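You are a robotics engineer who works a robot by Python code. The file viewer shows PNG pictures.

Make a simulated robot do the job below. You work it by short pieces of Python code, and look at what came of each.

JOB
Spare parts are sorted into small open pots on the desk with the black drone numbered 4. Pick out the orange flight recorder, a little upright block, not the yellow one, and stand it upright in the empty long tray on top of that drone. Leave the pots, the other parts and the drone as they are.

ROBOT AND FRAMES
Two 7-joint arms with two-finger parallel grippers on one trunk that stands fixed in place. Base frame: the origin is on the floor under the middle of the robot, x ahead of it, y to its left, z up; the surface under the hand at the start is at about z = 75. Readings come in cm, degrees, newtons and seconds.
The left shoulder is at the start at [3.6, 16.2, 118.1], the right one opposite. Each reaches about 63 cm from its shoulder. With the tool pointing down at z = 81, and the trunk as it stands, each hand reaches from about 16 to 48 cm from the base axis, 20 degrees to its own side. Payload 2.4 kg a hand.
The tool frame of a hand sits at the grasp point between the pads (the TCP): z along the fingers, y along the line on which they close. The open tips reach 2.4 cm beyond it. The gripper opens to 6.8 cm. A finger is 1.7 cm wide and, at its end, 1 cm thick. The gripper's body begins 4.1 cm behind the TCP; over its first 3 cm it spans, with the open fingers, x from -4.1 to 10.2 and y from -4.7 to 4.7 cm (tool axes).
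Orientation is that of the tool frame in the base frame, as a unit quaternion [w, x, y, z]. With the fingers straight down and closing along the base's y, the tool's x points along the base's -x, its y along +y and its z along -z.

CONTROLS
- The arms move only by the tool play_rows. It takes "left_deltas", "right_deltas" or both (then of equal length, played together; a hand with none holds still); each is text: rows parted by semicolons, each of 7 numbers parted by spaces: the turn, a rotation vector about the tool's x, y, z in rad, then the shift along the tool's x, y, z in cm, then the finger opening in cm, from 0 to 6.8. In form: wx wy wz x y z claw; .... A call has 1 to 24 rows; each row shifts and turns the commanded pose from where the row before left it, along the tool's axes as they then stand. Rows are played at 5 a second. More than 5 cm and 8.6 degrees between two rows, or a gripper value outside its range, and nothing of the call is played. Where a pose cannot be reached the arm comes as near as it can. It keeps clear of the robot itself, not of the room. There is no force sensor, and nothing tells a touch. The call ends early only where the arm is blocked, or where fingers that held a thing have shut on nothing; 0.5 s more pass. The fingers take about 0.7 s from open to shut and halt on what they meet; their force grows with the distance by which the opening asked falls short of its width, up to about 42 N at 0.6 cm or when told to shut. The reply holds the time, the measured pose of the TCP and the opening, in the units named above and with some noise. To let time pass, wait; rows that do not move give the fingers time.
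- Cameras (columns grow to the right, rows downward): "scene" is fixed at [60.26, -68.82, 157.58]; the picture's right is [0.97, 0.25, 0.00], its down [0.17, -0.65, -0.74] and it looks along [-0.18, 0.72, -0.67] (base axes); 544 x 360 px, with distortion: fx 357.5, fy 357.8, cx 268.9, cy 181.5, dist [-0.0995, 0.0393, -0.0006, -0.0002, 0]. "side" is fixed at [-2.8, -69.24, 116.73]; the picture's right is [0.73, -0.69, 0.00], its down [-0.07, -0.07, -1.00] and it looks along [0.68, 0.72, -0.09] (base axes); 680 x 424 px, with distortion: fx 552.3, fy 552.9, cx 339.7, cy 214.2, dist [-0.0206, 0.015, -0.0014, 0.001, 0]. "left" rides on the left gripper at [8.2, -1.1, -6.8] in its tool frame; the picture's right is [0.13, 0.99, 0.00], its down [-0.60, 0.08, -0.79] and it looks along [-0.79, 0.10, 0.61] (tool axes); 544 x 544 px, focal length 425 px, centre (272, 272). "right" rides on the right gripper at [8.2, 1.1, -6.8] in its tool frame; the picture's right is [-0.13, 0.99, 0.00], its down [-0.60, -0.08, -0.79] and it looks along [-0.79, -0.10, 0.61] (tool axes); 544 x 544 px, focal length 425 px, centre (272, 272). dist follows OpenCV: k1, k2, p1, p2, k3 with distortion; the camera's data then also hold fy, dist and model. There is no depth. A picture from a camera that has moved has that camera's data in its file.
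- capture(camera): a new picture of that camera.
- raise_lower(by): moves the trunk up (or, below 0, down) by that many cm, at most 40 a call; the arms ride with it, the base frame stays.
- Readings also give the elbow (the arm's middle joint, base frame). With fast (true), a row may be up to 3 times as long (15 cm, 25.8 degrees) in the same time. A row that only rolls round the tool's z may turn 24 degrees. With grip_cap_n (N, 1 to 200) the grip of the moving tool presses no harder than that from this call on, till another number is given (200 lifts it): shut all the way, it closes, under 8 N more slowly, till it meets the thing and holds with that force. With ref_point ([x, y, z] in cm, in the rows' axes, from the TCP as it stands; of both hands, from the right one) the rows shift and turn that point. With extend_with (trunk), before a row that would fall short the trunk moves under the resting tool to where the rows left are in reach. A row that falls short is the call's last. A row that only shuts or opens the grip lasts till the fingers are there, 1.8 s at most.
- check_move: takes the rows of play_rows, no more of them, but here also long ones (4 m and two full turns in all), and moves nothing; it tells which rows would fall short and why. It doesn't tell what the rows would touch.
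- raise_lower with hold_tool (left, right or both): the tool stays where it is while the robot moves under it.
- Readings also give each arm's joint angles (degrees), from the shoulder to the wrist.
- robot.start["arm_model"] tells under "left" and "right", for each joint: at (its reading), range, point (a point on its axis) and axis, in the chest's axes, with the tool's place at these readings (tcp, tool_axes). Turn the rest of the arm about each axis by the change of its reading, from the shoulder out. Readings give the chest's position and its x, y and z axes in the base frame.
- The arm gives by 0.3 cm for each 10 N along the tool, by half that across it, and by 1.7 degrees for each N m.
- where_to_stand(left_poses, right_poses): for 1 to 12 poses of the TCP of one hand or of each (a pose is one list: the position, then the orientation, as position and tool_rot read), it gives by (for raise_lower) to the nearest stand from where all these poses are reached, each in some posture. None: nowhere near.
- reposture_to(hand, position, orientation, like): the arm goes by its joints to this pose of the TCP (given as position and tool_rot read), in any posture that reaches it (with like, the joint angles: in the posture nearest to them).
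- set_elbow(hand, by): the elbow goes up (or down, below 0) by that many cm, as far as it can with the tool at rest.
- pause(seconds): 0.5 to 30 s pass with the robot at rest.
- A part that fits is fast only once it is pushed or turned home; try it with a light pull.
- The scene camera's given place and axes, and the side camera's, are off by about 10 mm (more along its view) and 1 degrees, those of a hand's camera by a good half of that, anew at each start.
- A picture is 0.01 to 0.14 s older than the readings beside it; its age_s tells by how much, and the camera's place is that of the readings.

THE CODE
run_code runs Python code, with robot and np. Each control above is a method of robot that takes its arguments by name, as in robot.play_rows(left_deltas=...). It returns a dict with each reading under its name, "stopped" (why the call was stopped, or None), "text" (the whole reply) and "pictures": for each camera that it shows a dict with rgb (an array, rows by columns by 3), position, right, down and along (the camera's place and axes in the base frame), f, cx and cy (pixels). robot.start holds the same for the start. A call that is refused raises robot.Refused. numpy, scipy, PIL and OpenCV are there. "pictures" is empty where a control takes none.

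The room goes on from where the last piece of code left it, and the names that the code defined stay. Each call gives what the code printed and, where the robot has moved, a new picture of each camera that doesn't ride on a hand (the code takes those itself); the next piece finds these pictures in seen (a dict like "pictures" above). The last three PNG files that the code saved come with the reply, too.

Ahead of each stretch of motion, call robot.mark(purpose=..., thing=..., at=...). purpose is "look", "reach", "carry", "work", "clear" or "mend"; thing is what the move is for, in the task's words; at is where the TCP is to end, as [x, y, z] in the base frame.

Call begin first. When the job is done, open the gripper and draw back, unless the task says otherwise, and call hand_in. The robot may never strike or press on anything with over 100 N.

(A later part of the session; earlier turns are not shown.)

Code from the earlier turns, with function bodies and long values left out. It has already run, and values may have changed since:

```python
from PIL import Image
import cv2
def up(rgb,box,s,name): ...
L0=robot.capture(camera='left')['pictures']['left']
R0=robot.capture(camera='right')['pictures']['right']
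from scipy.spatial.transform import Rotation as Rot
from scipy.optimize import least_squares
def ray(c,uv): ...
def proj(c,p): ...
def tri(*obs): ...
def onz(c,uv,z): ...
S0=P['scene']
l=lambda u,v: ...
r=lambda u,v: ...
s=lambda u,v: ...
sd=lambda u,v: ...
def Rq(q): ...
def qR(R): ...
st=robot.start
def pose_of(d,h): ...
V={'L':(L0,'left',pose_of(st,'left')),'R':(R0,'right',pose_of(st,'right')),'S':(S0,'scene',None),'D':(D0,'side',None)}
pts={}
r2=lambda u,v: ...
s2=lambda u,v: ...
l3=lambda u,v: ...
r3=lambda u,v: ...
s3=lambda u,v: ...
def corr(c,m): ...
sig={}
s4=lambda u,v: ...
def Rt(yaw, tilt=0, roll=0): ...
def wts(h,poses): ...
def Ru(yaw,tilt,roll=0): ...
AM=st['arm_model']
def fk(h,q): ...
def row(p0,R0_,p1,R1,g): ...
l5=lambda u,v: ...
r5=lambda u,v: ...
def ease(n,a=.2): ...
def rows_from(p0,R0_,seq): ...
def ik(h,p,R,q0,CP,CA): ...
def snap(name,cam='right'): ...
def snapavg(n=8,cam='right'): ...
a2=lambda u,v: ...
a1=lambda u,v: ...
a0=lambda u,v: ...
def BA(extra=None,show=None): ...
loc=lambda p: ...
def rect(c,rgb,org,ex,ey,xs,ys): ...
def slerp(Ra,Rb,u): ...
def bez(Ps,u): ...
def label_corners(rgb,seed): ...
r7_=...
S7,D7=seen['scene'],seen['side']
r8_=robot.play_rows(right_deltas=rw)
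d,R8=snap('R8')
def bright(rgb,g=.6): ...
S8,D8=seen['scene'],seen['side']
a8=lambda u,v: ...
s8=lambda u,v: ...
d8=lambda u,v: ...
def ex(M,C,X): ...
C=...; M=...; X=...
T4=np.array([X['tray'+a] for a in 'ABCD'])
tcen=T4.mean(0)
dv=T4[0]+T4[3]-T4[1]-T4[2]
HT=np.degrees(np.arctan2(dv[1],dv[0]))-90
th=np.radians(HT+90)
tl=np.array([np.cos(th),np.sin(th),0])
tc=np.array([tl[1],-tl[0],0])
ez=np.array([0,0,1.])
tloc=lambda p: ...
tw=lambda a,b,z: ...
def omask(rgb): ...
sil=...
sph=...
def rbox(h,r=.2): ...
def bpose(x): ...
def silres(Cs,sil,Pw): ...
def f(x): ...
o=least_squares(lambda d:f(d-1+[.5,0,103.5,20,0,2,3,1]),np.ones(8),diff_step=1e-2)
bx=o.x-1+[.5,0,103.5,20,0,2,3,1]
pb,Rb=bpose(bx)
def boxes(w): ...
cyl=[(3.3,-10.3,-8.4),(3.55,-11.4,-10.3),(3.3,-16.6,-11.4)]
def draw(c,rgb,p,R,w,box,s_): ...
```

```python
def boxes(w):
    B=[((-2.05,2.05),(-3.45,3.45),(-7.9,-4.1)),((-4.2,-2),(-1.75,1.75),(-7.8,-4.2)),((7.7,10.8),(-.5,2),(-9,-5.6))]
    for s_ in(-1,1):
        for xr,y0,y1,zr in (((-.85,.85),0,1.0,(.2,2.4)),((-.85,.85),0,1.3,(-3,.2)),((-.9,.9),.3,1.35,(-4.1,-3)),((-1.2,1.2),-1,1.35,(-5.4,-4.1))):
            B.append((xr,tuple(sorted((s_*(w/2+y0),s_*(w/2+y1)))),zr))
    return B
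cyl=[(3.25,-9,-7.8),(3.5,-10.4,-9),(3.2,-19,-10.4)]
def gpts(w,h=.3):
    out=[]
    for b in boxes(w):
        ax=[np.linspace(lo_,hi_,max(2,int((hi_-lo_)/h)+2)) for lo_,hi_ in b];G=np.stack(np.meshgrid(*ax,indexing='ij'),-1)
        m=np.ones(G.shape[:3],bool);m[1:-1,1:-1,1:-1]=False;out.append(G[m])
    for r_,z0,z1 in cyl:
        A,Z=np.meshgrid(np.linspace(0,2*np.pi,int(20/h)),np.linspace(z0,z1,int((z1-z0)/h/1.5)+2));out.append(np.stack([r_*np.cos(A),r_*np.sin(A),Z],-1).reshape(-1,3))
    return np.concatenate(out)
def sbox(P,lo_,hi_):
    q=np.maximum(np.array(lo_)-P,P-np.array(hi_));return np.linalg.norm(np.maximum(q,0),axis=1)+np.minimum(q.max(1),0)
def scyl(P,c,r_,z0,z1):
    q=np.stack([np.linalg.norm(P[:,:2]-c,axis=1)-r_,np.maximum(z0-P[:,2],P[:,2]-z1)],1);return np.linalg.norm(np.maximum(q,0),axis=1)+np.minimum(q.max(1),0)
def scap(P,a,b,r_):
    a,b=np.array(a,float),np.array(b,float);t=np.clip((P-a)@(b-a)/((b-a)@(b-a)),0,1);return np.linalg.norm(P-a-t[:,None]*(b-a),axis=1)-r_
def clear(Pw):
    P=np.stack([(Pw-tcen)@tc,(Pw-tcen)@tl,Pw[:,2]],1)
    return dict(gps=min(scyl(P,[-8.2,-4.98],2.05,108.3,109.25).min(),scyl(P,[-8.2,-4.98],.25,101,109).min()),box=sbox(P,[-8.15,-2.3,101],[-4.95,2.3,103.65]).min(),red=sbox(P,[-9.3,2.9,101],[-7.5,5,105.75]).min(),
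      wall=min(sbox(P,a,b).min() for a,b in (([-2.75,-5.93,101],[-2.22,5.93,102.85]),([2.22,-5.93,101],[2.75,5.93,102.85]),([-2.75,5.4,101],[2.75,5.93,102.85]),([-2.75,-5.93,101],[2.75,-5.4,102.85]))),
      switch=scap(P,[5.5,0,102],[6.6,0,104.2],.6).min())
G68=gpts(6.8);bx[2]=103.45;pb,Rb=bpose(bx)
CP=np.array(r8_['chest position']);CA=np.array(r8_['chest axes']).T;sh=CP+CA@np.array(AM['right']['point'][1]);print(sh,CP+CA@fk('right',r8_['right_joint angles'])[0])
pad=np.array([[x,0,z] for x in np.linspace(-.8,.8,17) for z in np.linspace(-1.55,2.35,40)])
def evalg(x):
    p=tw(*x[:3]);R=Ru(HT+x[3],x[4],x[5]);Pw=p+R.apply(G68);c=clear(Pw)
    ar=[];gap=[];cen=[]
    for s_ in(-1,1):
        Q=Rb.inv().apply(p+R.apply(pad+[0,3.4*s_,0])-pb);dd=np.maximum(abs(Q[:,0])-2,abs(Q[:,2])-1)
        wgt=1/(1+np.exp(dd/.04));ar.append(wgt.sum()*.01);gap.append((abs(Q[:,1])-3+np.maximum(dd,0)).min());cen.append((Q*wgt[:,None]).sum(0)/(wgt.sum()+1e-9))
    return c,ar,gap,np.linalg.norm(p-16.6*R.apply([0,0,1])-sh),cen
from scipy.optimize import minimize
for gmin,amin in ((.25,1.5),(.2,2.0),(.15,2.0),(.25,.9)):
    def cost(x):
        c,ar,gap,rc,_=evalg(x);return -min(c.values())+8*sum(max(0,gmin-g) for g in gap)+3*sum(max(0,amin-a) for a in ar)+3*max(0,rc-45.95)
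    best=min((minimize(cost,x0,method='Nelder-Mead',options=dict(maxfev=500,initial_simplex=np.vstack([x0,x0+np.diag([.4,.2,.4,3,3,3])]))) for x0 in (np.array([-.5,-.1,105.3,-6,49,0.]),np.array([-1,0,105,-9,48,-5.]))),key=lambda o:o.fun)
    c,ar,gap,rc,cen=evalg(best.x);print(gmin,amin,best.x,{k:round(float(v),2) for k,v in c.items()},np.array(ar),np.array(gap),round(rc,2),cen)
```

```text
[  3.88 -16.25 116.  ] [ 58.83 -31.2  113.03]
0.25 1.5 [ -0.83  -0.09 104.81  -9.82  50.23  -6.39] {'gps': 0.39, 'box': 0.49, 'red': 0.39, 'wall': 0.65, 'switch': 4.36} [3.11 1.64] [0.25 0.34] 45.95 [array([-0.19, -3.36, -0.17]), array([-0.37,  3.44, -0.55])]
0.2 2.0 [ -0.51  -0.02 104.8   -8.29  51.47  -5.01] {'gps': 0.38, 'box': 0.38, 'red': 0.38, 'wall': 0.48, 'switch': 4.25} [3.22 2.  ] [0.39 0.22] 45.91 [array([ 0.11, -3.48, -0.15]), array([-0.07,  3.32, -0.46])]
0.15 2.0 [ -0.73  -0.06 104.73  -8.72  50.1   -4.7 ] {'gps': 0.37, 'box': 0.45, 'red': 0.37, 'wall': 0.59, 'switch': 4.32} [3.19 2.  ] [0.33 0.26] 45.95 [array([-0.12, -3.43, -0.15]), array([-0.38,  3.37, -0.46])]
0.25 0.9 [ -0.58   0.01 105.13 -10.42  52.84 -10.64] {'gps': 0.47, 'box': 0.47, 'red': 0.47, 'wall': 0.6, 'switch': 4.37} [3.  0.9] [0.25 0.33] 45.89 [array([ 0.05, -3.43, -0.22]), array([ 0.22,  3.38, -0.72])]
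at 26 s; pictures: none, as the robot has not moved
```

```python
xs=np.arange(15,70,.1);ys=np.arange(5,-50,-.1)
ims=[]
for k,c in (('R',R0),('L',L0)):
    im=rect(C[k],c['rgb'],np.array([0,0,75.]),np.array([1.,0,0]),np.array([0,1.,0]),xs,ys).clip(0,255).astype(np.uint8).copy()
    for x in range(20,70,10): cv2.line(im,(int((x-15)*10),0),(int((x-15)*10),549),(0,120,255),1);cv2.putText(im,str(x),(int((x-15)*10),12),0,.45,(255,0,255))
    for y in range(0,-50,-10): cv2.line(im,(0,int((5-y)*10)),(549,int((5-y)*10)),(0,120,255),1);cv2.putText(im,str(y),(0,int((5-y)*10)),0,.45,(255,0,255))
    ims.append(im)
Image.fromarray(np.hstack(ims)).save('a.png')
print('handle',tri((C['L'],l5(203,150)),(C['R'],(288,75))))
print('skid end',tri((C['R'],r5(565,105)),(C['L'],l5(850,75)),(C['R2'],(915/2,830/2))))
print('plate',[onz(C['R'],r2(*uv),101.85) for uv in ((95,245),(472,110),(845,255),(925,520))])
# desk height from its edge seen in several views
E={'L':[(150,0),(270,140)],'R1':[(565/2,0),(628/2,838/2)],'R2':[(553/2,30/2),(617/2,835/2)]}
xg=np.array([-0.72,-0.07,104.8,-9.0,50.3,-5.2]);print(evalg(xg))
for dz in (0.5,1,1.5,2,2.5,3,3.5,4,5,6):
    c,ar,gap,rc,_=evalg(xg+[0,0,dz,0,0,0]);print(dz,{k:round(float(v),2) for k,v in c.items()},np.array(gap),round(rc,2))
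pc,Rc=pose_of(r8_,'right');pg=tw(*xg[:3]);Rh=Ru(HT+xg[3],xg[4],xg[5]);ph=pg+[0,0,3.2]
seq=[(bez([pc,ph+[0,0,2.5],ph],u),slerp(Rc,Rh,min(1,u*1.3)),6.8) for u in ease(8,.3)]
print([round(float(min(clear(p+R.apply(G68)).values())),2) for p,R,g in seq])
rw=rows_from(pc,Rc,seq);print(robot.check_move(right_deltas=rw+';'+row(ph,Rh,pg,Rh,6.8))['text'])
for e in (.3,.6,.9): print(e,robot.check_move(right_deltas=rw+';'+row(ph,Rh,pg+[e,0,0],Rh,6.8))['text'][:120])
```

```text
handle (array([ 56.39, -28.15,  76.58]), [[-0.9, -2.1], [0.8, 2.2]])
skid end (array([ 53.47, -12.82,  75.7 ]), [[0.1, -0.4], [-0.5, 0.4], [-1.1, -0.8]])
plate [array([ 49.22, -38.52, 101.85]), array([ 47.18, -30.54, 101.85]), array([ 51.34, -23.64, 101.85]), array([ 58.95, -21.89, 101.85])]
({'gps': np.float64(0.3717693624409937), 'box': np.float64(0.49261401120314474), 'red': np.float64(0.38533127205757545), 'wall': np.float64(0.5977744103450696), 'switch': np.float64(4.322052445823909)}, [np.float64(3.117459376473229), np.float64(1.8385421649864861)], [np.float64(0.309508652473101), np.float64(0.2878217186127432)], np.float64(45.95814197809261), [array([-0.07, -3.41, -0.17]), array([-0.31,  3.39, -0.5 ])])
0.5 {'gps': 0.29, 'box': 0.99, 'red': 0.47, 'wall': 0.89, 'switch': 4.5} [0.31 0.34] 45.95
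1 {'gps': 0.25, 'box': 1.49, 'red': 0.59, 'wall': 1.24, 'switch': 4.68} [0.31 0.4 ] 45.96
1.5 {'gps': 0.25, 'box': 1.99, 'red': 0.84, 'wall': 1.56, 'switch': 4.87} [0.31 0.55] 45.96
2 {'gps': 0.48, 'box': 2.49, 'red': 1.16, 'wall': 1.91, 'switch': 5.06} [0.31 1.  ] 45.98
2.5 {'gps': 0.7, 'box': 2.99, 'red': 1.51, 'wall': 2.31, 'switch': 5.25} [0.66 1.46] 45.99
3 {'gps': 0.96, 'box': 3.49, 'red': 1.88, 'wall': 2.75, 'switch': 5.44} [1.12 1.92] 46.02
3.5 {'gps': 1.24, 'box': 3.99, 'red': 2.28, 'wall': 3.2, 'switch': 5.66} [1.58 2.38] 46.05
4 {'gps': 1.55, 'box': 4.49, 'red': 2.71, 'wall': 3.67, 'switch': 5.92} [2.04 2.84] 46.08
5 {'gps': 1.92, 'box': 5.49, 'red': 3.62, 'wall': 4.62, 'switch': 6.49} [2.95 3.76] 46.16
6 {'gps': 2.24, 'box': 6.49, 'red': 4.57, 'wall': 5.6, 'switch': 7.08} [3.87 4.67] 46.27
[3.81, 3.28, 2.66, 2.21, 1.98, 1.61, 1.22, 1.07]
rows 8 max deg 1.7 cm 0.9
every row is in reach
0.3 every row is in reach
0.6 every row is in reach
0.9 right hand would fall short: row 9 (row 9: the arm is stretched; short by 0.7 cm and 0.0 degrees; the last pose is in re
at 26 s; pictures: scene, side, a.png
```

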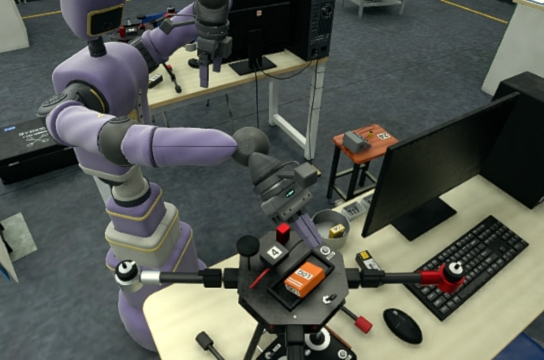

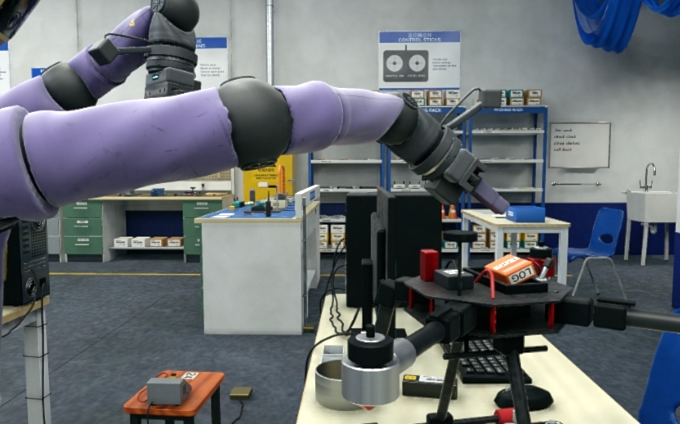

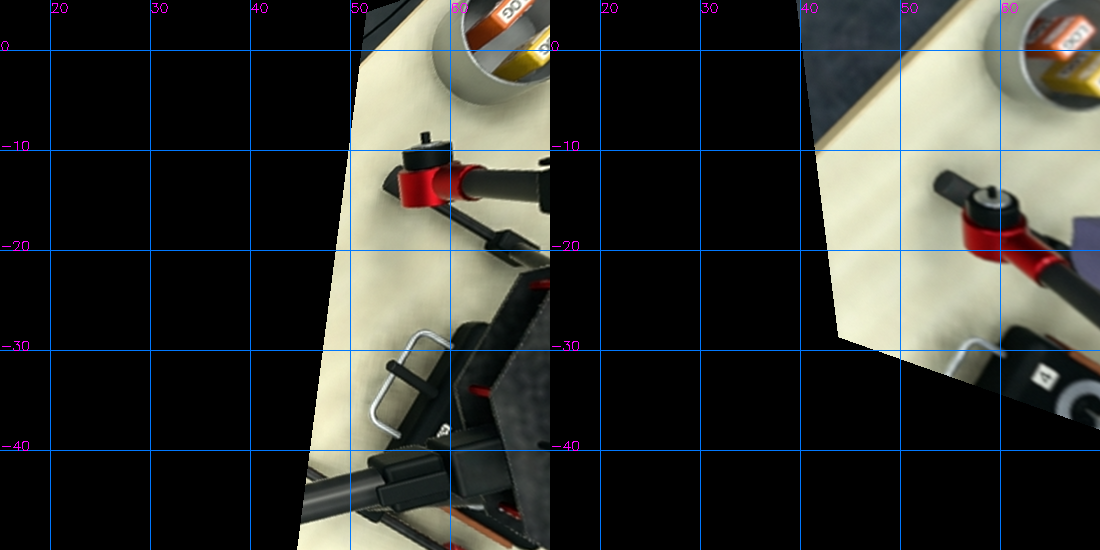

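```python
Rh=Ru(HT-11,xg[4],xg[5])
seq=[(bez([pc,ph+[0,0,2.5],ph],u),slerp(Rc,Rh,min(1,u*1.3)),6.8) for u in ease(8,.3)]
rw=rows_from(pc,Rc,seq);ck=robot.check_move(right_deltas=rw)['text'];print(ck);assert 'every' in ck
robot.mark(purpose='mend',thing='orange flight recorder',at=[float(a) for a in pg])
r9_=robot.play_rows(right_deltas=rw);print(r9_['text'],ph,qR(Rh))
d,R9=snap('R9');Image.fromarray(bright(R9['rgb'])).resize((1088,1088),Image.BICUBIC).save('a.png')
```

```text
rows 8 max deg 2.0 cm 0.9
every row is in reach
time_s: 27.7
left_position: [31.31, 1.85, 121.75]
left_tool_rot: [-0.06, -0.001, 0.998, 0.001]
left_opening: 6.8
left_joint angles: [125.2, 15.5, -79.0, 78.4, -55.7, 115.0, -105.5]
left_elbow: [23.77, 20.12, 128.71]
right_position: [59.11, -33.14, 107.86]
right_tool_rot: [0.169, 0.858, -0.286, 0.392]
right_opening: 6.78
right_joint angles: [102.0, 22.9, -109.1, 27.5, -113.9, 56.1, 53.8]
right_elbow: [26.45, -23.02, 118.19]
right joints allow a turn about the tool's z of: [130.0, -220.0]
trunk travel left (down, up): [-37.4, 47.5]
chest position: [2.43, -0.17, 116.11]
chest axes: [[0.9968, 0.0001, -0.0803], [0.0, 1.0, 0.0011], [0.0803, -0.0011, 0.9968]] [ 58.82 -33.01 108.  ] [0.1700426341842597, 0.8589953652736849, -0.2855010879070823, 0.3894888879055207]
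at 28 s; pictures: scene, side, a.png
```

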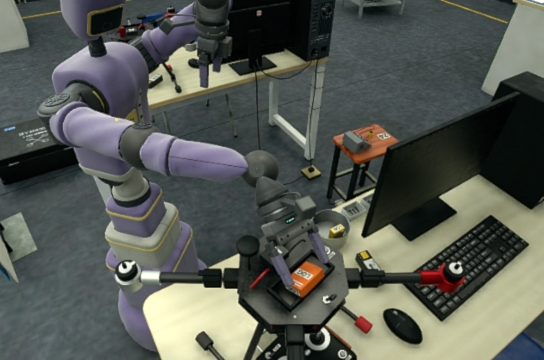

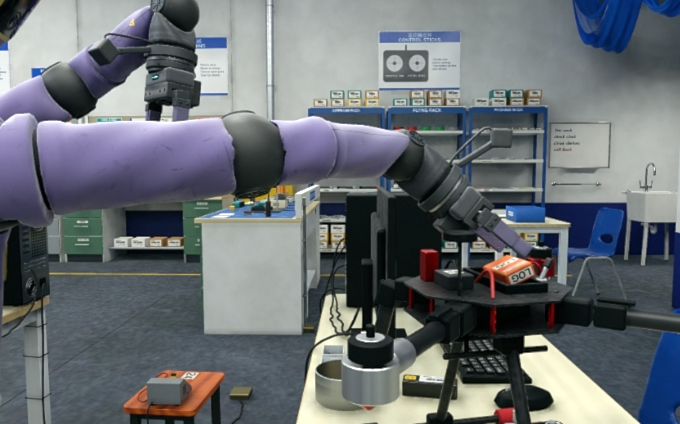

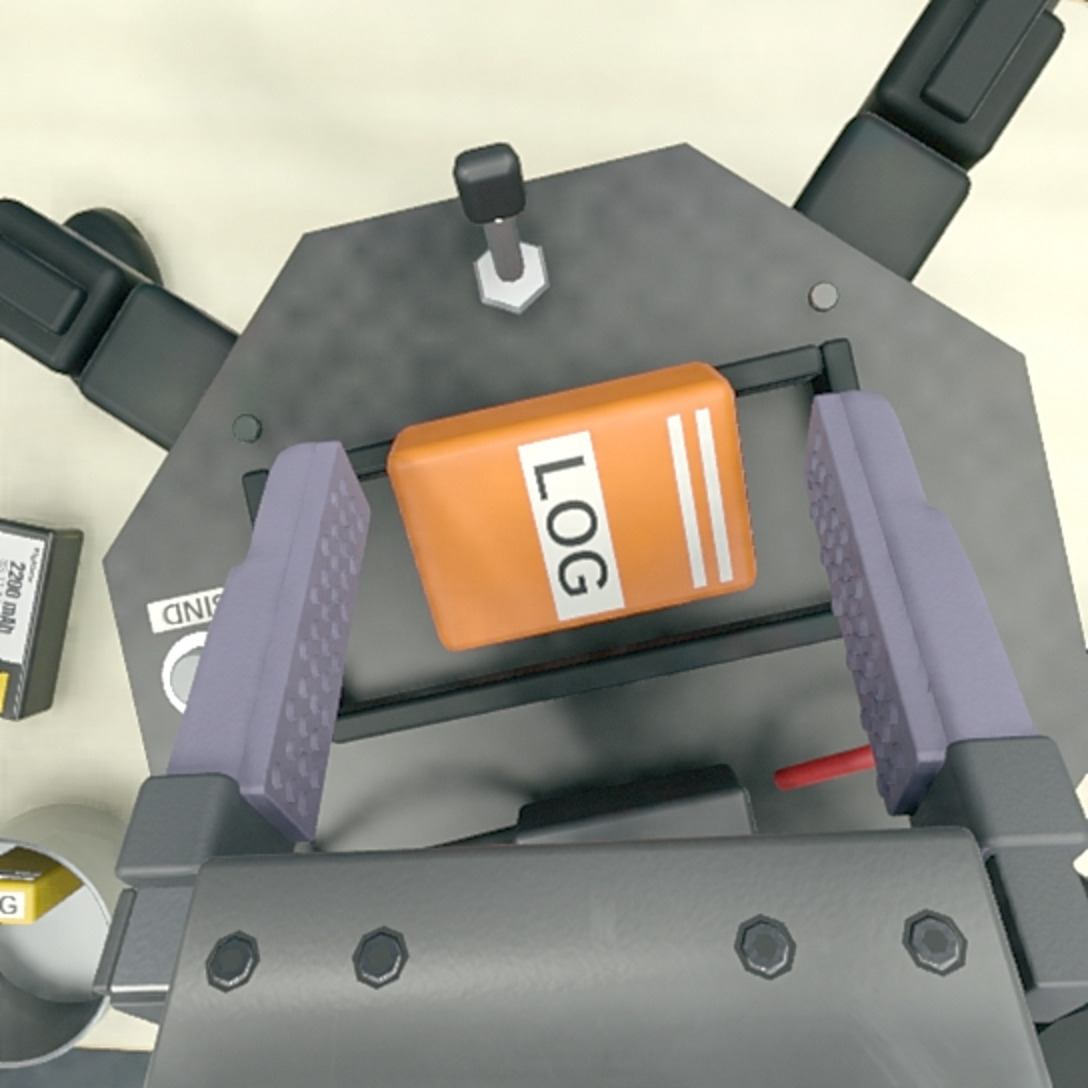

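```python
S9,D9=seen['scene'],seen['side']
def locate(c,rd,obs):
    p,R=pose_of(rd,'right');c0=corr(c,M['right'])
    def mk(x):
        dR=Rot.from_rotvec(np.radians(x[3:]));d=dict(c0);d['position']=p+x[:3]+dR.apply(c0['position']-p)
        for k in('right','down','along'):d[k]=dR.apply(c0[k])
        return d,p+x[:3],dR*R
    o=least_squares(lambda x:np.concatenate([(proj(mk(x)[0],X[n])-uv)/s_ for n,uv,s_ in obs]+[x[:3]/.2,x[3:]/.15]),np.zeros(6))
    print('locate',o.x,o.fun[:-6]);return mk(o.x)
h=lambda u,v:(u/2,v/2)
C['R9'],p9,R9t=locate(R9,r9_,[('led1',h(823.5,296.5),.5),('led2',h(246.5,428),.5),('switch',h(512,275),.8),('trayA',h(242,474),1),('trayB',h(849,337),1)])
print(tloc(p9))
sil['R9']=[h(*p) for p in [(420,421),(550,393),(680,364),(722,380),(738,420),(746,490),(754,560),(730,592),(600,620),(475,648),(437,620),(415,545),(393,480),(393,441)]]
def f(x):
    p,R=bpose(x);return np.array(silres(C,sil,p+R.apply(rbox(x[5:8]))))*np.array([1]*10+[.4]*20+[1]*14)
o=least_squares(lambda d:f(d-1+bx),np.ones(8),diff_step=1e-2);bx=o.x-1+bx;print(bx,o.fun);pb,Rb=bpose(bx)
print('box4 corners',tloc(onz(C['R9'],h(750,785),103.6)),tloc(onz(C['R9'],h(519,833),103.6)))
print('wire',tloc(tri((C['R9'],h(780,780)),(C['R8'],h(808,730)),(C['S'],s8(268,893)))[0]),tloc(tri((C['R8'],h(910,709)),(C['D'],d8(535,953)))[0]))
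draw(C['D'],D9['rgb'],p9,R9t,6.8,(410,160,570,300),7).save('a.png')
draw(C['S'],S9['rgb'],p9,R9t,6.8,(230,190,350,310),8).save('b.png')
```

```text
locate [ 0.01 -0.    0.1  -0.01  0.   -0.05] [ 0.35 -0.36 -0.08 -0.47 -0.33  1.21 -0.08 -0.24 -0.06  0.34]
[ -0.39  -0.03 107.96]
[  0.74  -0.27 103.42  26.27  -0.05   1.97   2.95   1.03] [-0.82 -0.77 -0.03 -0.95 -0.85 -0.66 -0.53  0.43  0.64 -0.1  -0.31 -0.44
 -0.37 -0.28  0.27 -0.16 -0.19 -0.13  0.01 -0.61 -0.15 -0.4   0.29  0.29
 -0.07  0.18  0.03  0.1  -0.22  0.45  0.1   0.62  0.65  1.69  0.41  0.26
  0.11  0.14 -0.11 -0.86 -0.04  0.88  0.28 -1.25]
box4 corners [ -4.9   -2.27 103.6 ] [ -4.92   2.04 103.6 ]
wire [ -5.12  -2.91 103.09] [ -4.56  -4.81 104.53]
at 28 s; pictures: a.png, b.png
```

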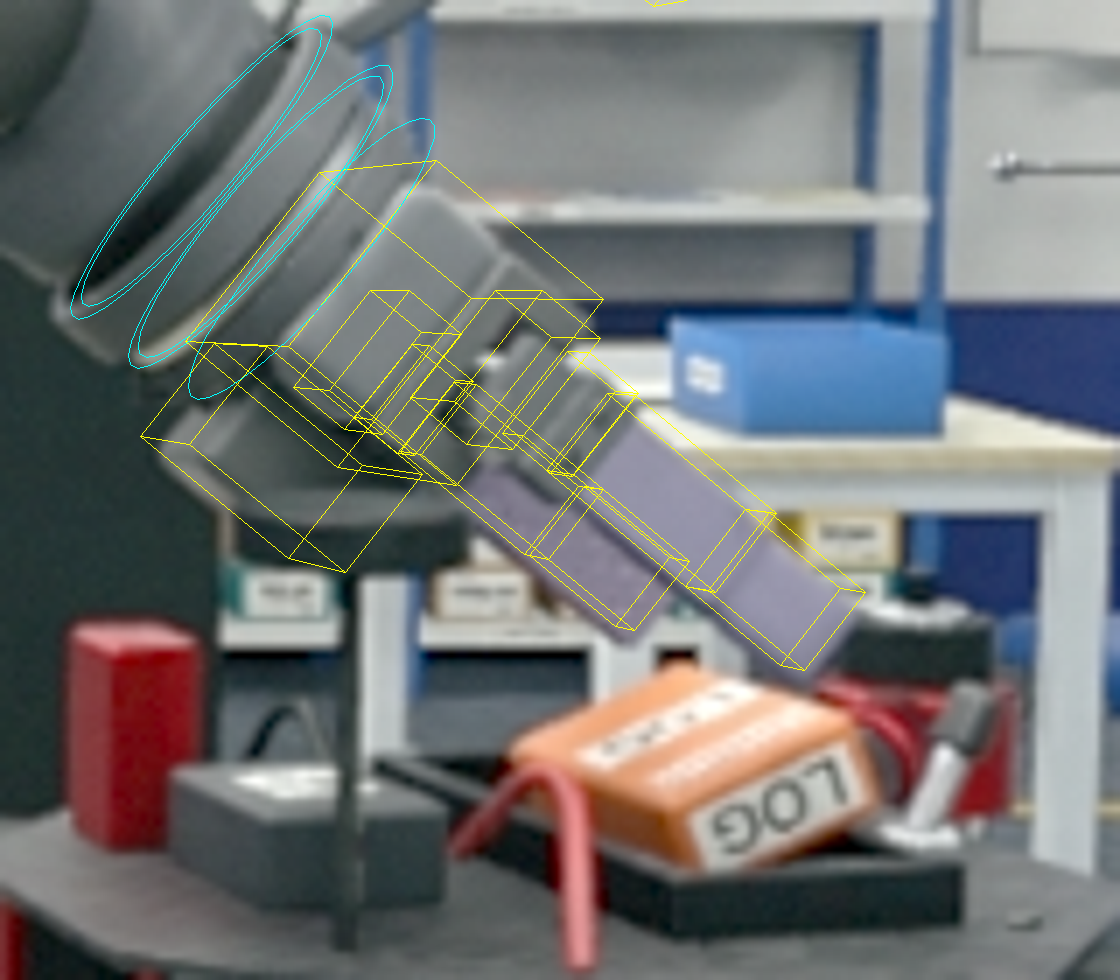

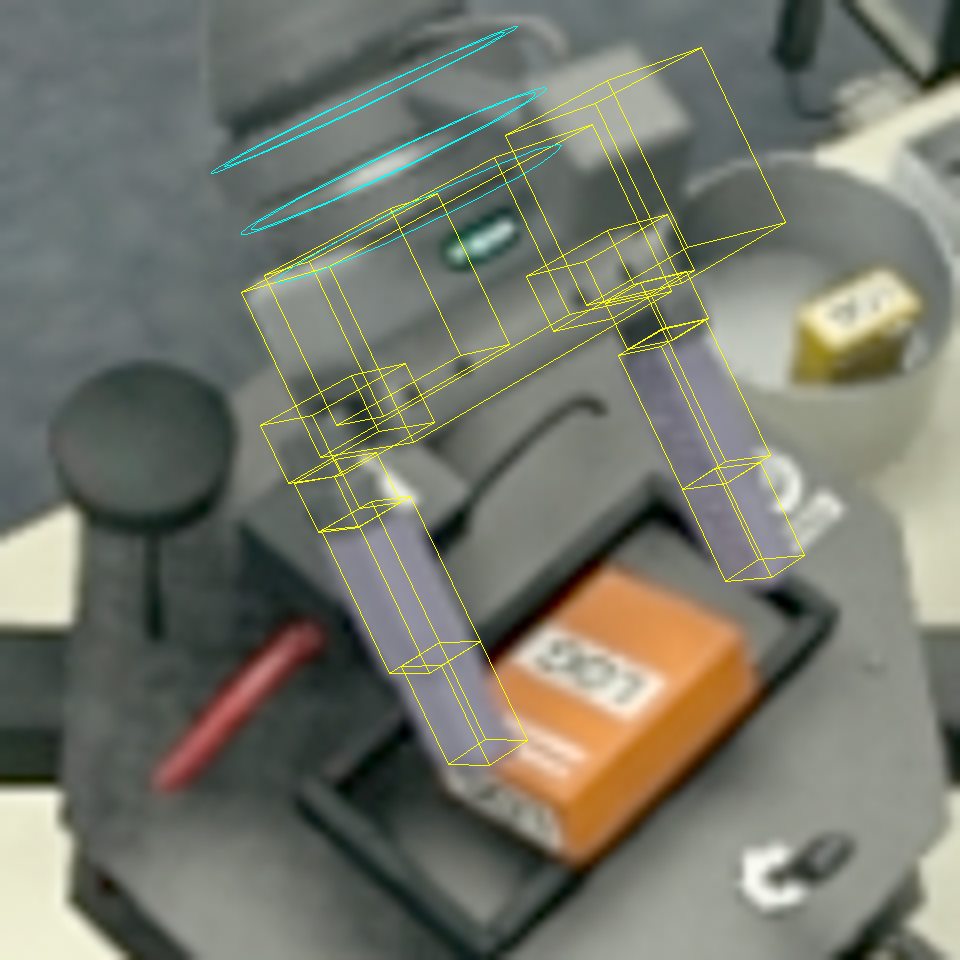

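```python
p9[2]=107.9;l9=tloc(p9)
xg=np.array([-0.6,-0.05,104.9,-9.2,50.3,-5.2])
xsq=[np.array([*(l9+(xg[:3]-l9)*u),-11+1.8*np.clip((u-.55)/.45,0,1),50.3,-5.2]) for u in ease(9,.35)]
for x in xsq:
    c,ar,gap,rc,_=evalg(x);print(x,{k:round(float(v),2) for k,v in c.items()},np.array(ar),np.array(gap),round(rc,2))
seq=[(tw(*x[:3]),Ru(HT+x[3],x[4],x[5]),6.8) for x in xsq]
rw=rows_from(p9,Rh,seq);ck=robot.check_move(right_deltas=rw)['text'];print(ck);assert 'every' in ck
assert min(min(evalg(x)[0].values()) for x in xsq)>.3 and min(gap)>.22
robot.mark(purpose='mend',thing='orange flight recorder',at=[float(a) for a in seq[-1][0]])
r10=robot.play_rows(right_deltas=rw);print(r10['text'],seq[-1][0]);Rcmd=seq[-1][1]
d,R10=snap('R10');Image.fromarray(bright(R10['rgb'])).resize((1088,1088),Image.BICUBIC).save('a.png')
S10=robot.capture(camera='scene')['pictures']['scene'];D10=robot.capture(camera='side')['pictures']['side']
up(bright(D10['rgb']),(410,180,570,310),6,'b.png');up(bright(S10['rgb']),(230,190,350,320),7,'c.png')
```

```text
[ -0.4   -0.03 107.77 -11.    50.3   -5.2 ] {'gps': 1.22, 'box': 3.47, 'red': 2.03, 'wall': 2.55, 'switch': 5.08} [0. 0.] [0.82 1.81] 46.56
[ -0.42  -0.03 107.5  -11.    50.3   -5.2 ] {'gps': 1.08, 'box': 3.2, 'red': 1.81, 'wall': 2.3, 'switch': 4.98} [0. 0.] [0.59 1.57] 46.52
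[ -0.45  -0.03 107.08 -11.    50.3   -5.2 ] {'gps': 0.82, 'box': 2.78, 'red': 1.48, 'wall': 1.92, 'switch': 4.85} [0.03 0.  ] [0.27 1.22] 46.48
[ -0.48  -0.04 106.63 -11.    50.3   -5.2 ] {'gps': 0.5, 'box': 2.33, 'red': 1.12, 'wall': 1.54, 'switch': 4.7} [0.37 0.  ] [0.24 0.82] 46.43
[ -0.51  -0.04 106.17 -10.9   50.3   -5.2 ] {'gps': 0.41, 'box': 1.87, 'red': 0.76, 'wall': 1.21, 'switch': 4.56} [1.04 0.02] [0.23 0.45] 46.38
[ -0.54  -0.04 105.72 -10.29  50.3   -5.2 ] {'gps': 0.39, 'box': 1.41, 'red': 0.46, 'wall': 0.98, 'switch': 4.45} [1.77 0.35] [0.25 0.39] 46.27
[ -0.57  -0.05 105.3   -9.73  50.3   -5.2 ] {'gps': 0.4, 'box': 0.99, 'red': 0.36, 'wall': 0.77, 'switch': 4.36} [2.42 1.  ] [0.27 0.33] 46.18
[ -0.59  -0.05 105.03  -9.37  50.3   -5.2 ] {'gps': 0.43, 'box': 0.72, 'red': 0.35, 'wall': 0.63, 'switch': 4.3} [2.84 1.46] [0.29 0.3 ] 46.12
[ -0.6   -0.05 104.9   -9.2   50.3   -5.2 ] {'gps': 0.41, 'box': 0.59, 'red': 0.35, 'wall': 0.56, 'switch': 4.27} [3.04 1.67] [0.29 0.29] 46.1
rows 9 max deg 0.6 cm 0.5
every row is in reach
time_s: 29.9
left_position: [31.31, 1.85, 121.75]
left_tool_rot: [-0.06, -0.001, 0.998, 0.001]
left_opening: 6.8
left_joint angles: [125.2, 15.5, -79.0, 78.4, -55.7, 115.0, -105.5]
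left_elbow: [23.77, 20.12, 128.71]
right_position: [58.94, -32.94, 104.94]
right_tool_rot: [0.165, 0.864, -0.272, 0.391]
right_opening: 6.78
right_joint angles: [100.0, 26.5, -110.6, 35.3, -116.7, 53.9, 59.3]
right_elbow: [26.37, -24.86, 117.4]
right joints allow a turn about the tool's z of: [120.0, -230.0]
trunk travel left (down, up): [-37.4, 47.5]
chest position: [2.42, -0.17, 116.11]
chest axes: [[0.9968, 0.0001, -0.0803], [0.0, 1.0, 0.0011], [0.0803, -0.0011, 0.9968]] [ 58.93 -33.05 104.9 ]
at 30 s; pictures: scene, side, a.png, b.png, c.png
```

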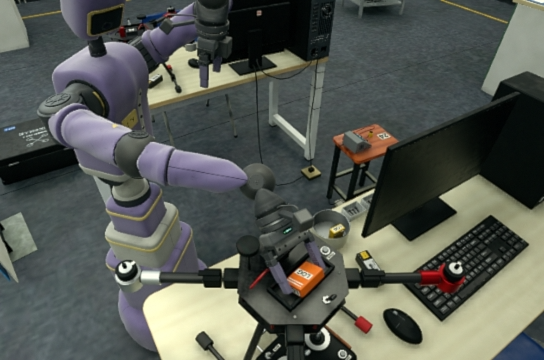

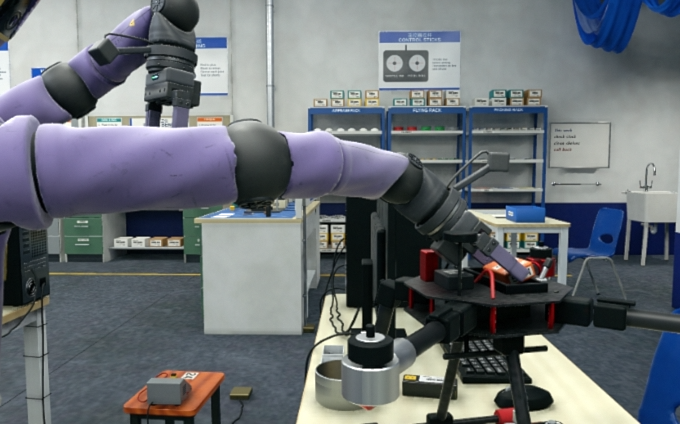

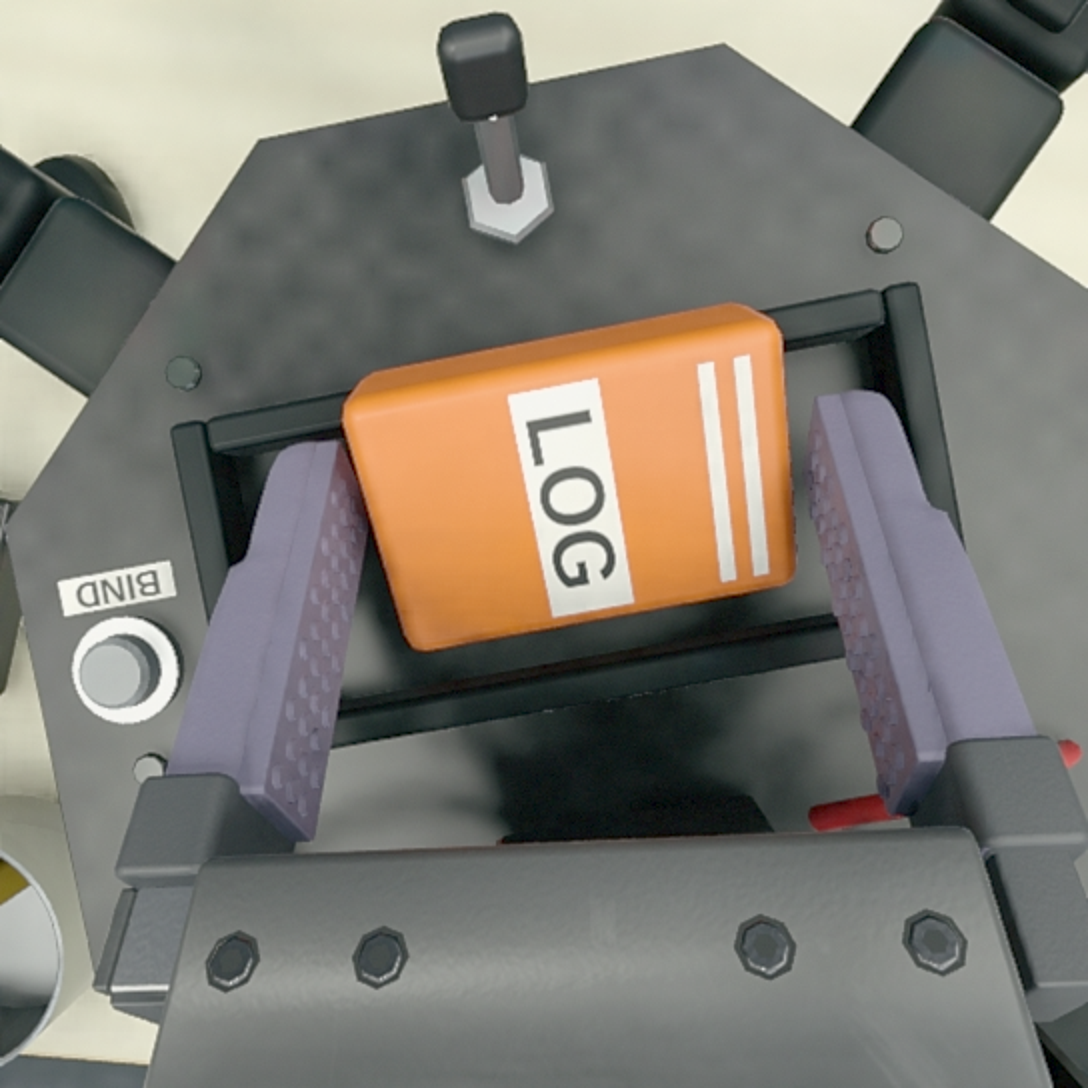

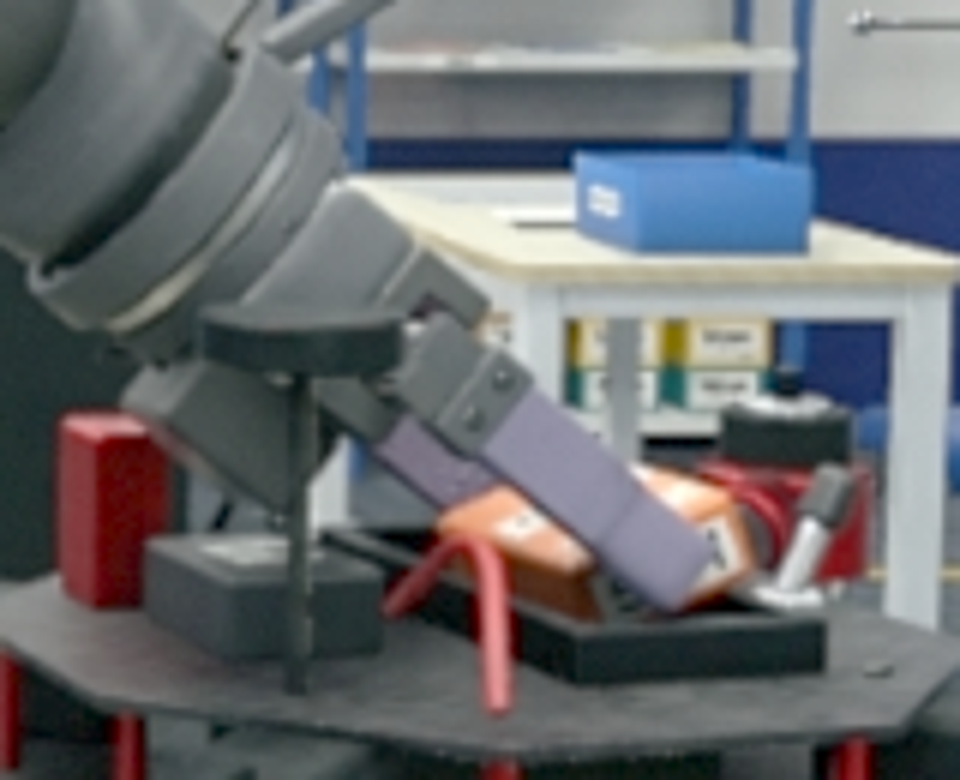

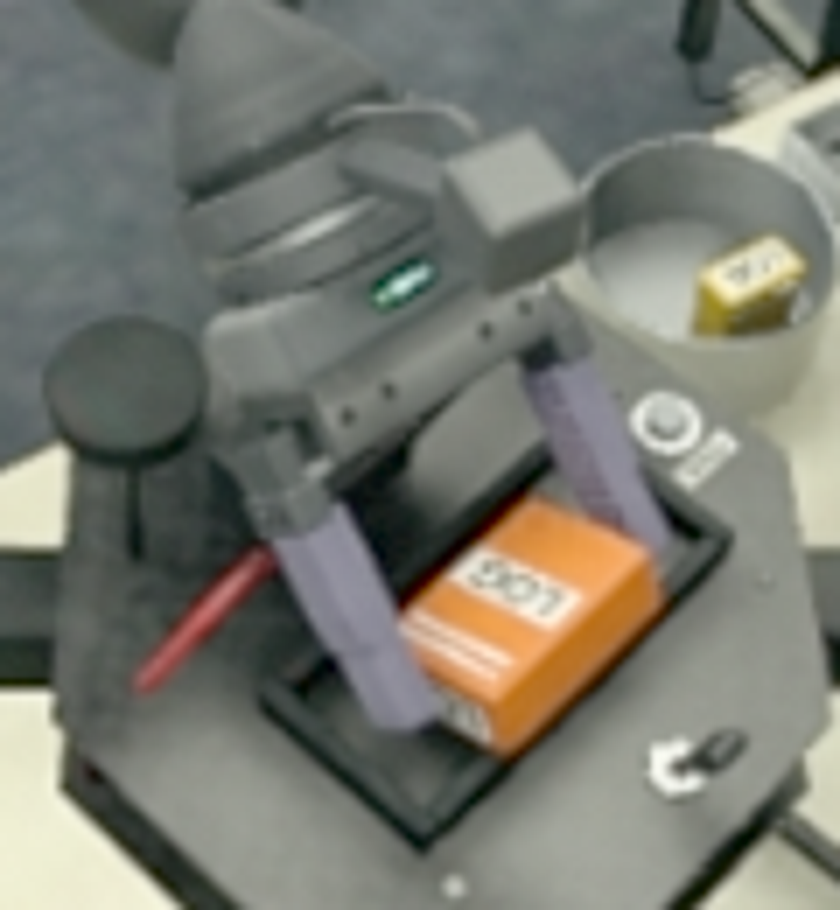

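```python
C['R10'],p10,R10t=locate(R10,r10,[('led1',h(885,234.5),.5),('led2',h(183,372),.5),('switch',h(508,198),.8),('trayA',h(171,427),1),('trayB',h(918,281),1)])
print(tloc(p10))
robot.mark(purpose='mend',thing='orange flight recorder',at=[float(a) for a in p10])
r11=robot.play_rows(right_deltas='0 0 0 0 0 0 0',grip_cap_n=22);print(r11['stopped'],r11['right_position'],r11['right_opening'],r11['right_tool_rot'])
d,R11=snap('R11');Image.fromarray(bright(R11['rgb'])).resize((1088,1088),Image.BICUBIC).save('a.png')
D11=robot.capture(camera='side')['pictures']['side']
up(bright(D11['rgb']),(410,180,570,310),6,'b.png')
```

```text
locate [ 0.04 -0.14 -0.01  0.01  0.   -0.06] [ 0.08 -0.16 -0.17  0.05  0.01  0.47  0.17 -0.83  0.05  0.37]
[ -0.55  -0.05 104.93]
None [58.7, -32.92, 104.93] 6.12 [0.165, 0.862, -0.272, 0.395]
at 31 s; pictures: scene, side, a.png, b.png
```

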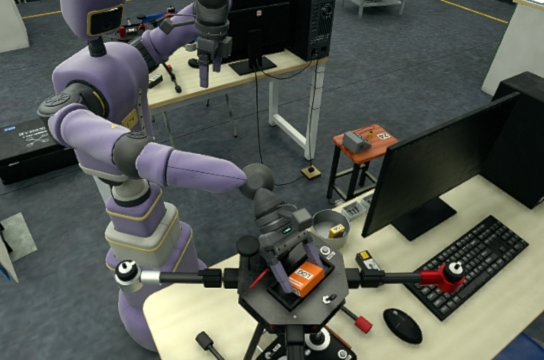

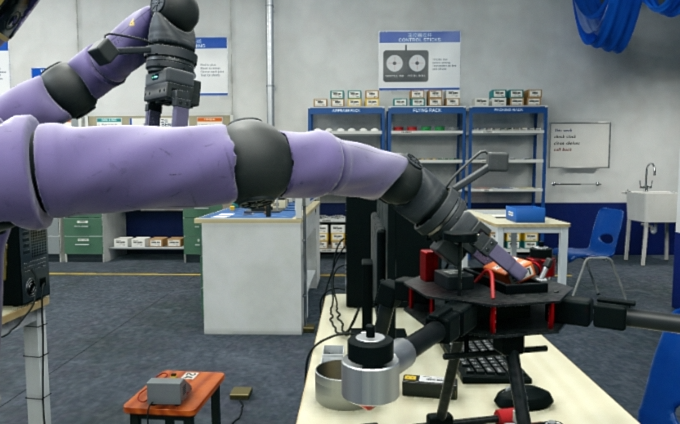

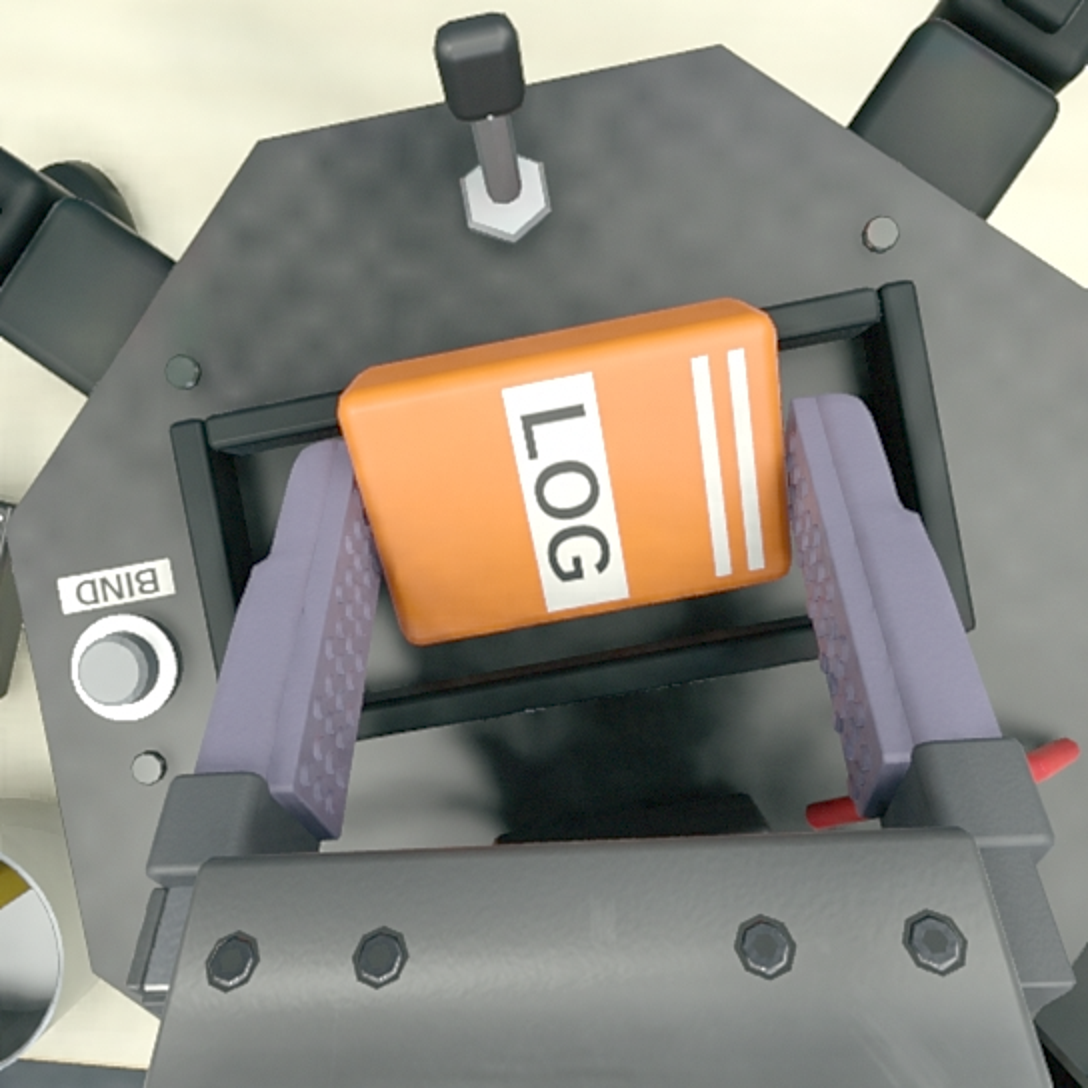

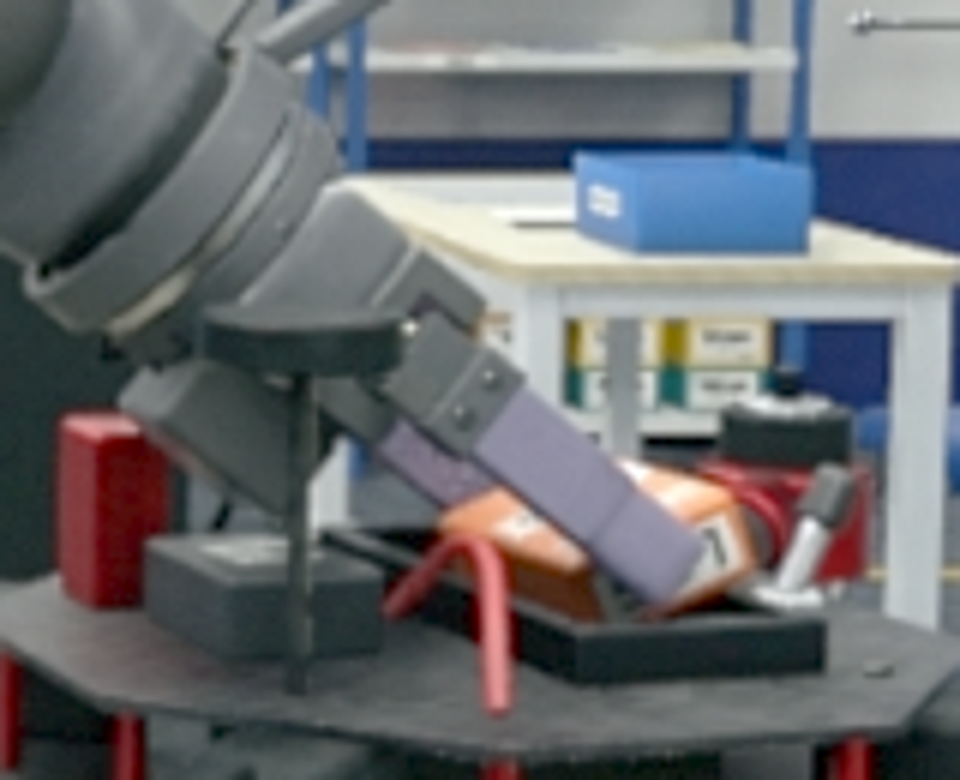

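```python
C['R11'],p11,R11t=locate(R11,r11,[('led1',h(881,233.5),.5),('led2',h(182,371),.5),('switch',h(506,197),.8),('trayA',h(170,425),1),('trayB',h(914,280),1)])
l11=tloc(p11);print(l11)
G61=gpts(6.1);Bt=Rcmd.inv().apply(pb+Rb.apply(rbox([2,3,1]))-p11)
Pz=[[*l11,-9.2,50.3,-5.2],[l11[0],l11[1],107,-12,50.3,-5.2],[l11[0]-.3,l11[1]+.1,109,-11.5,50.3,-5.2],[-2.6,1.6,110.3,-11,50.3,-5.2]]
xsq=[bez(Pz,u) for u in ease(9,.35)]
seq=[(tw(*x[:3]),Ru(HT+x[3],x[4],x[5]),0) for x in xsq]
for (p,R,g),x in zip(seq,xsq): print(x,{k:round(float(v),2) for k,v in clear(p+R.apply(G61)).items()},round(float(min(clear(p+R.apply(Bt)).values())),2),round(np.linalg.norm(p-16.6*R.apply([0,0,1])-sh),2))
rw=rows_from(p11,Rcmd,seq);ck=robot.check_move(right_deltas=rw)['text'];print(ck);assert 'every' in ck
assert min(min(clear(p+R.apply(G61)).values()) for p,R,g in seq)>.25
robot.mark(purpose='mend',thing='orange flight recorder',at=[float(a) for a in seq[-1][0]])
r12=robot.play_rows(right_deltas=rw,grip_cap_n=35);print(r12['text']);Rcmd=seq[-1][1];pcmd=seq[-1][0]
d,R12=snap('R12');Image.fromarray(bright(R12['rgb'])).resize((1088,1088),Image.BICUBIC).save('a.png')
```

```text
locate [ 0.13  0.    0.02  0.01  0.01 -0.05] [ 0.22 -0.06 -0.11 -0.09 -0.22  0.91  0.01 -0.84 -0.03 -0.04]
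[ -0.75   0.01 104.95]
[ -0.76   0.02 105.21  -9.54  50.3   -5.2 ] {'gps': 0.49, 'box': 0.91, 'red': 0.3, 'wall': 0.9, 'switch': 4.35} 0.73 46.01
[ -0.77   0.02 105.76 -10.15  50.3   -5.2 ] {'gps': 0.43, 'box': 1.46, 'red': 0.38, 'wall': 1.24, 'switch': 4.53} 1.28 46.07
[ -0.84   0.06 106.6  -10.82  50.3   -5.2 ] {'gps': 0.44, 'box': 2.3, 'red': 0.86, 'wall': 1.8, 'switch': 4.89} 1.48 46.11
[ -0.99   0.17 107.48 -11.23  50.3   -5.2 ] {'gps': 0.95, 'box': 3.2, 'red': 1.41, 'wall': 2.57, 'switch': 5.37} 1.89 46.09
[ -1.23   0.36 108.32 -11.38  50.3   -5.2 ] {'gps': 1.32, 'box': 4.04, 'red': 2.02, 'wall': 3.3, 'switch': 6.0} 2.47 46.0
[ -1.6    0.67 109.1  -11.34  50.3   -5.2 ] {'gps': 1.77, 'box': 4.84, 'red': 2.7, 'wall': 3.93, 'switch': 6.79} 3.09 45.82
[ -2.05   1.08 109.75 -11.19  50.3   -5.2 ] {'gps': 2.34, 'box': 5.51, 'red': 3.34, 'wall': 4.48, 'switch': 7.65} 3.66 45.6
[ -2.41   1.42 110.13 -11.06  50.3   -5.2 ] {'gps': 2.63, 'box': 5.63, 'red': 3.72, 'wall': 4.82, 'switch': 8.28} 3.94 45.43
[ -2.6   1.6 110.3 -11.   50.3  -5.2] {'gps': 2.71, 'box': 5.66, 'red': 3.89, 'wall': 4.98, 'switch': 8.59} 3.89 45.33
rows 9 max deg 0.7 cm 0.9
every row is in reach
time_s: 33.7
left_position: [31.29, 1.83, 121.75]
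left_tool_rot: [-0.06, -0.001, 0.998, 0.001]
left_opening: 6.8
left_joint angles: [125.2, 15.5, -79.0, 78.4, -55.7, 115.0, -105.5]
left_elbow: [23.77, 20.12, 128.71]
right_position: [57.62, -30.44, 110.18]
right_tool_rot: [0.172, 0.858, -0.286, 0.391]
right_opening: 6.1
right_joint angles: [108.7, 28.3, -110.7, 46.7, -117.9, 65.0, 64.1]
right_elbow: [25.39, -25.46, 120.92]
right joints allow a turn about the tool's z of: [110.0, -230.0]
trunk travel left (down, up): [-37.4, 47.5]
chest position: [2.41, -0.18, 116.11]
chest axes: [[0.9968, 0.0001, -0.0801], [0.0, 1.0, 0.0012], [0.0801, -0.0012, 0.9968]]
at 34 s; pictures: scene, side, a.png
```

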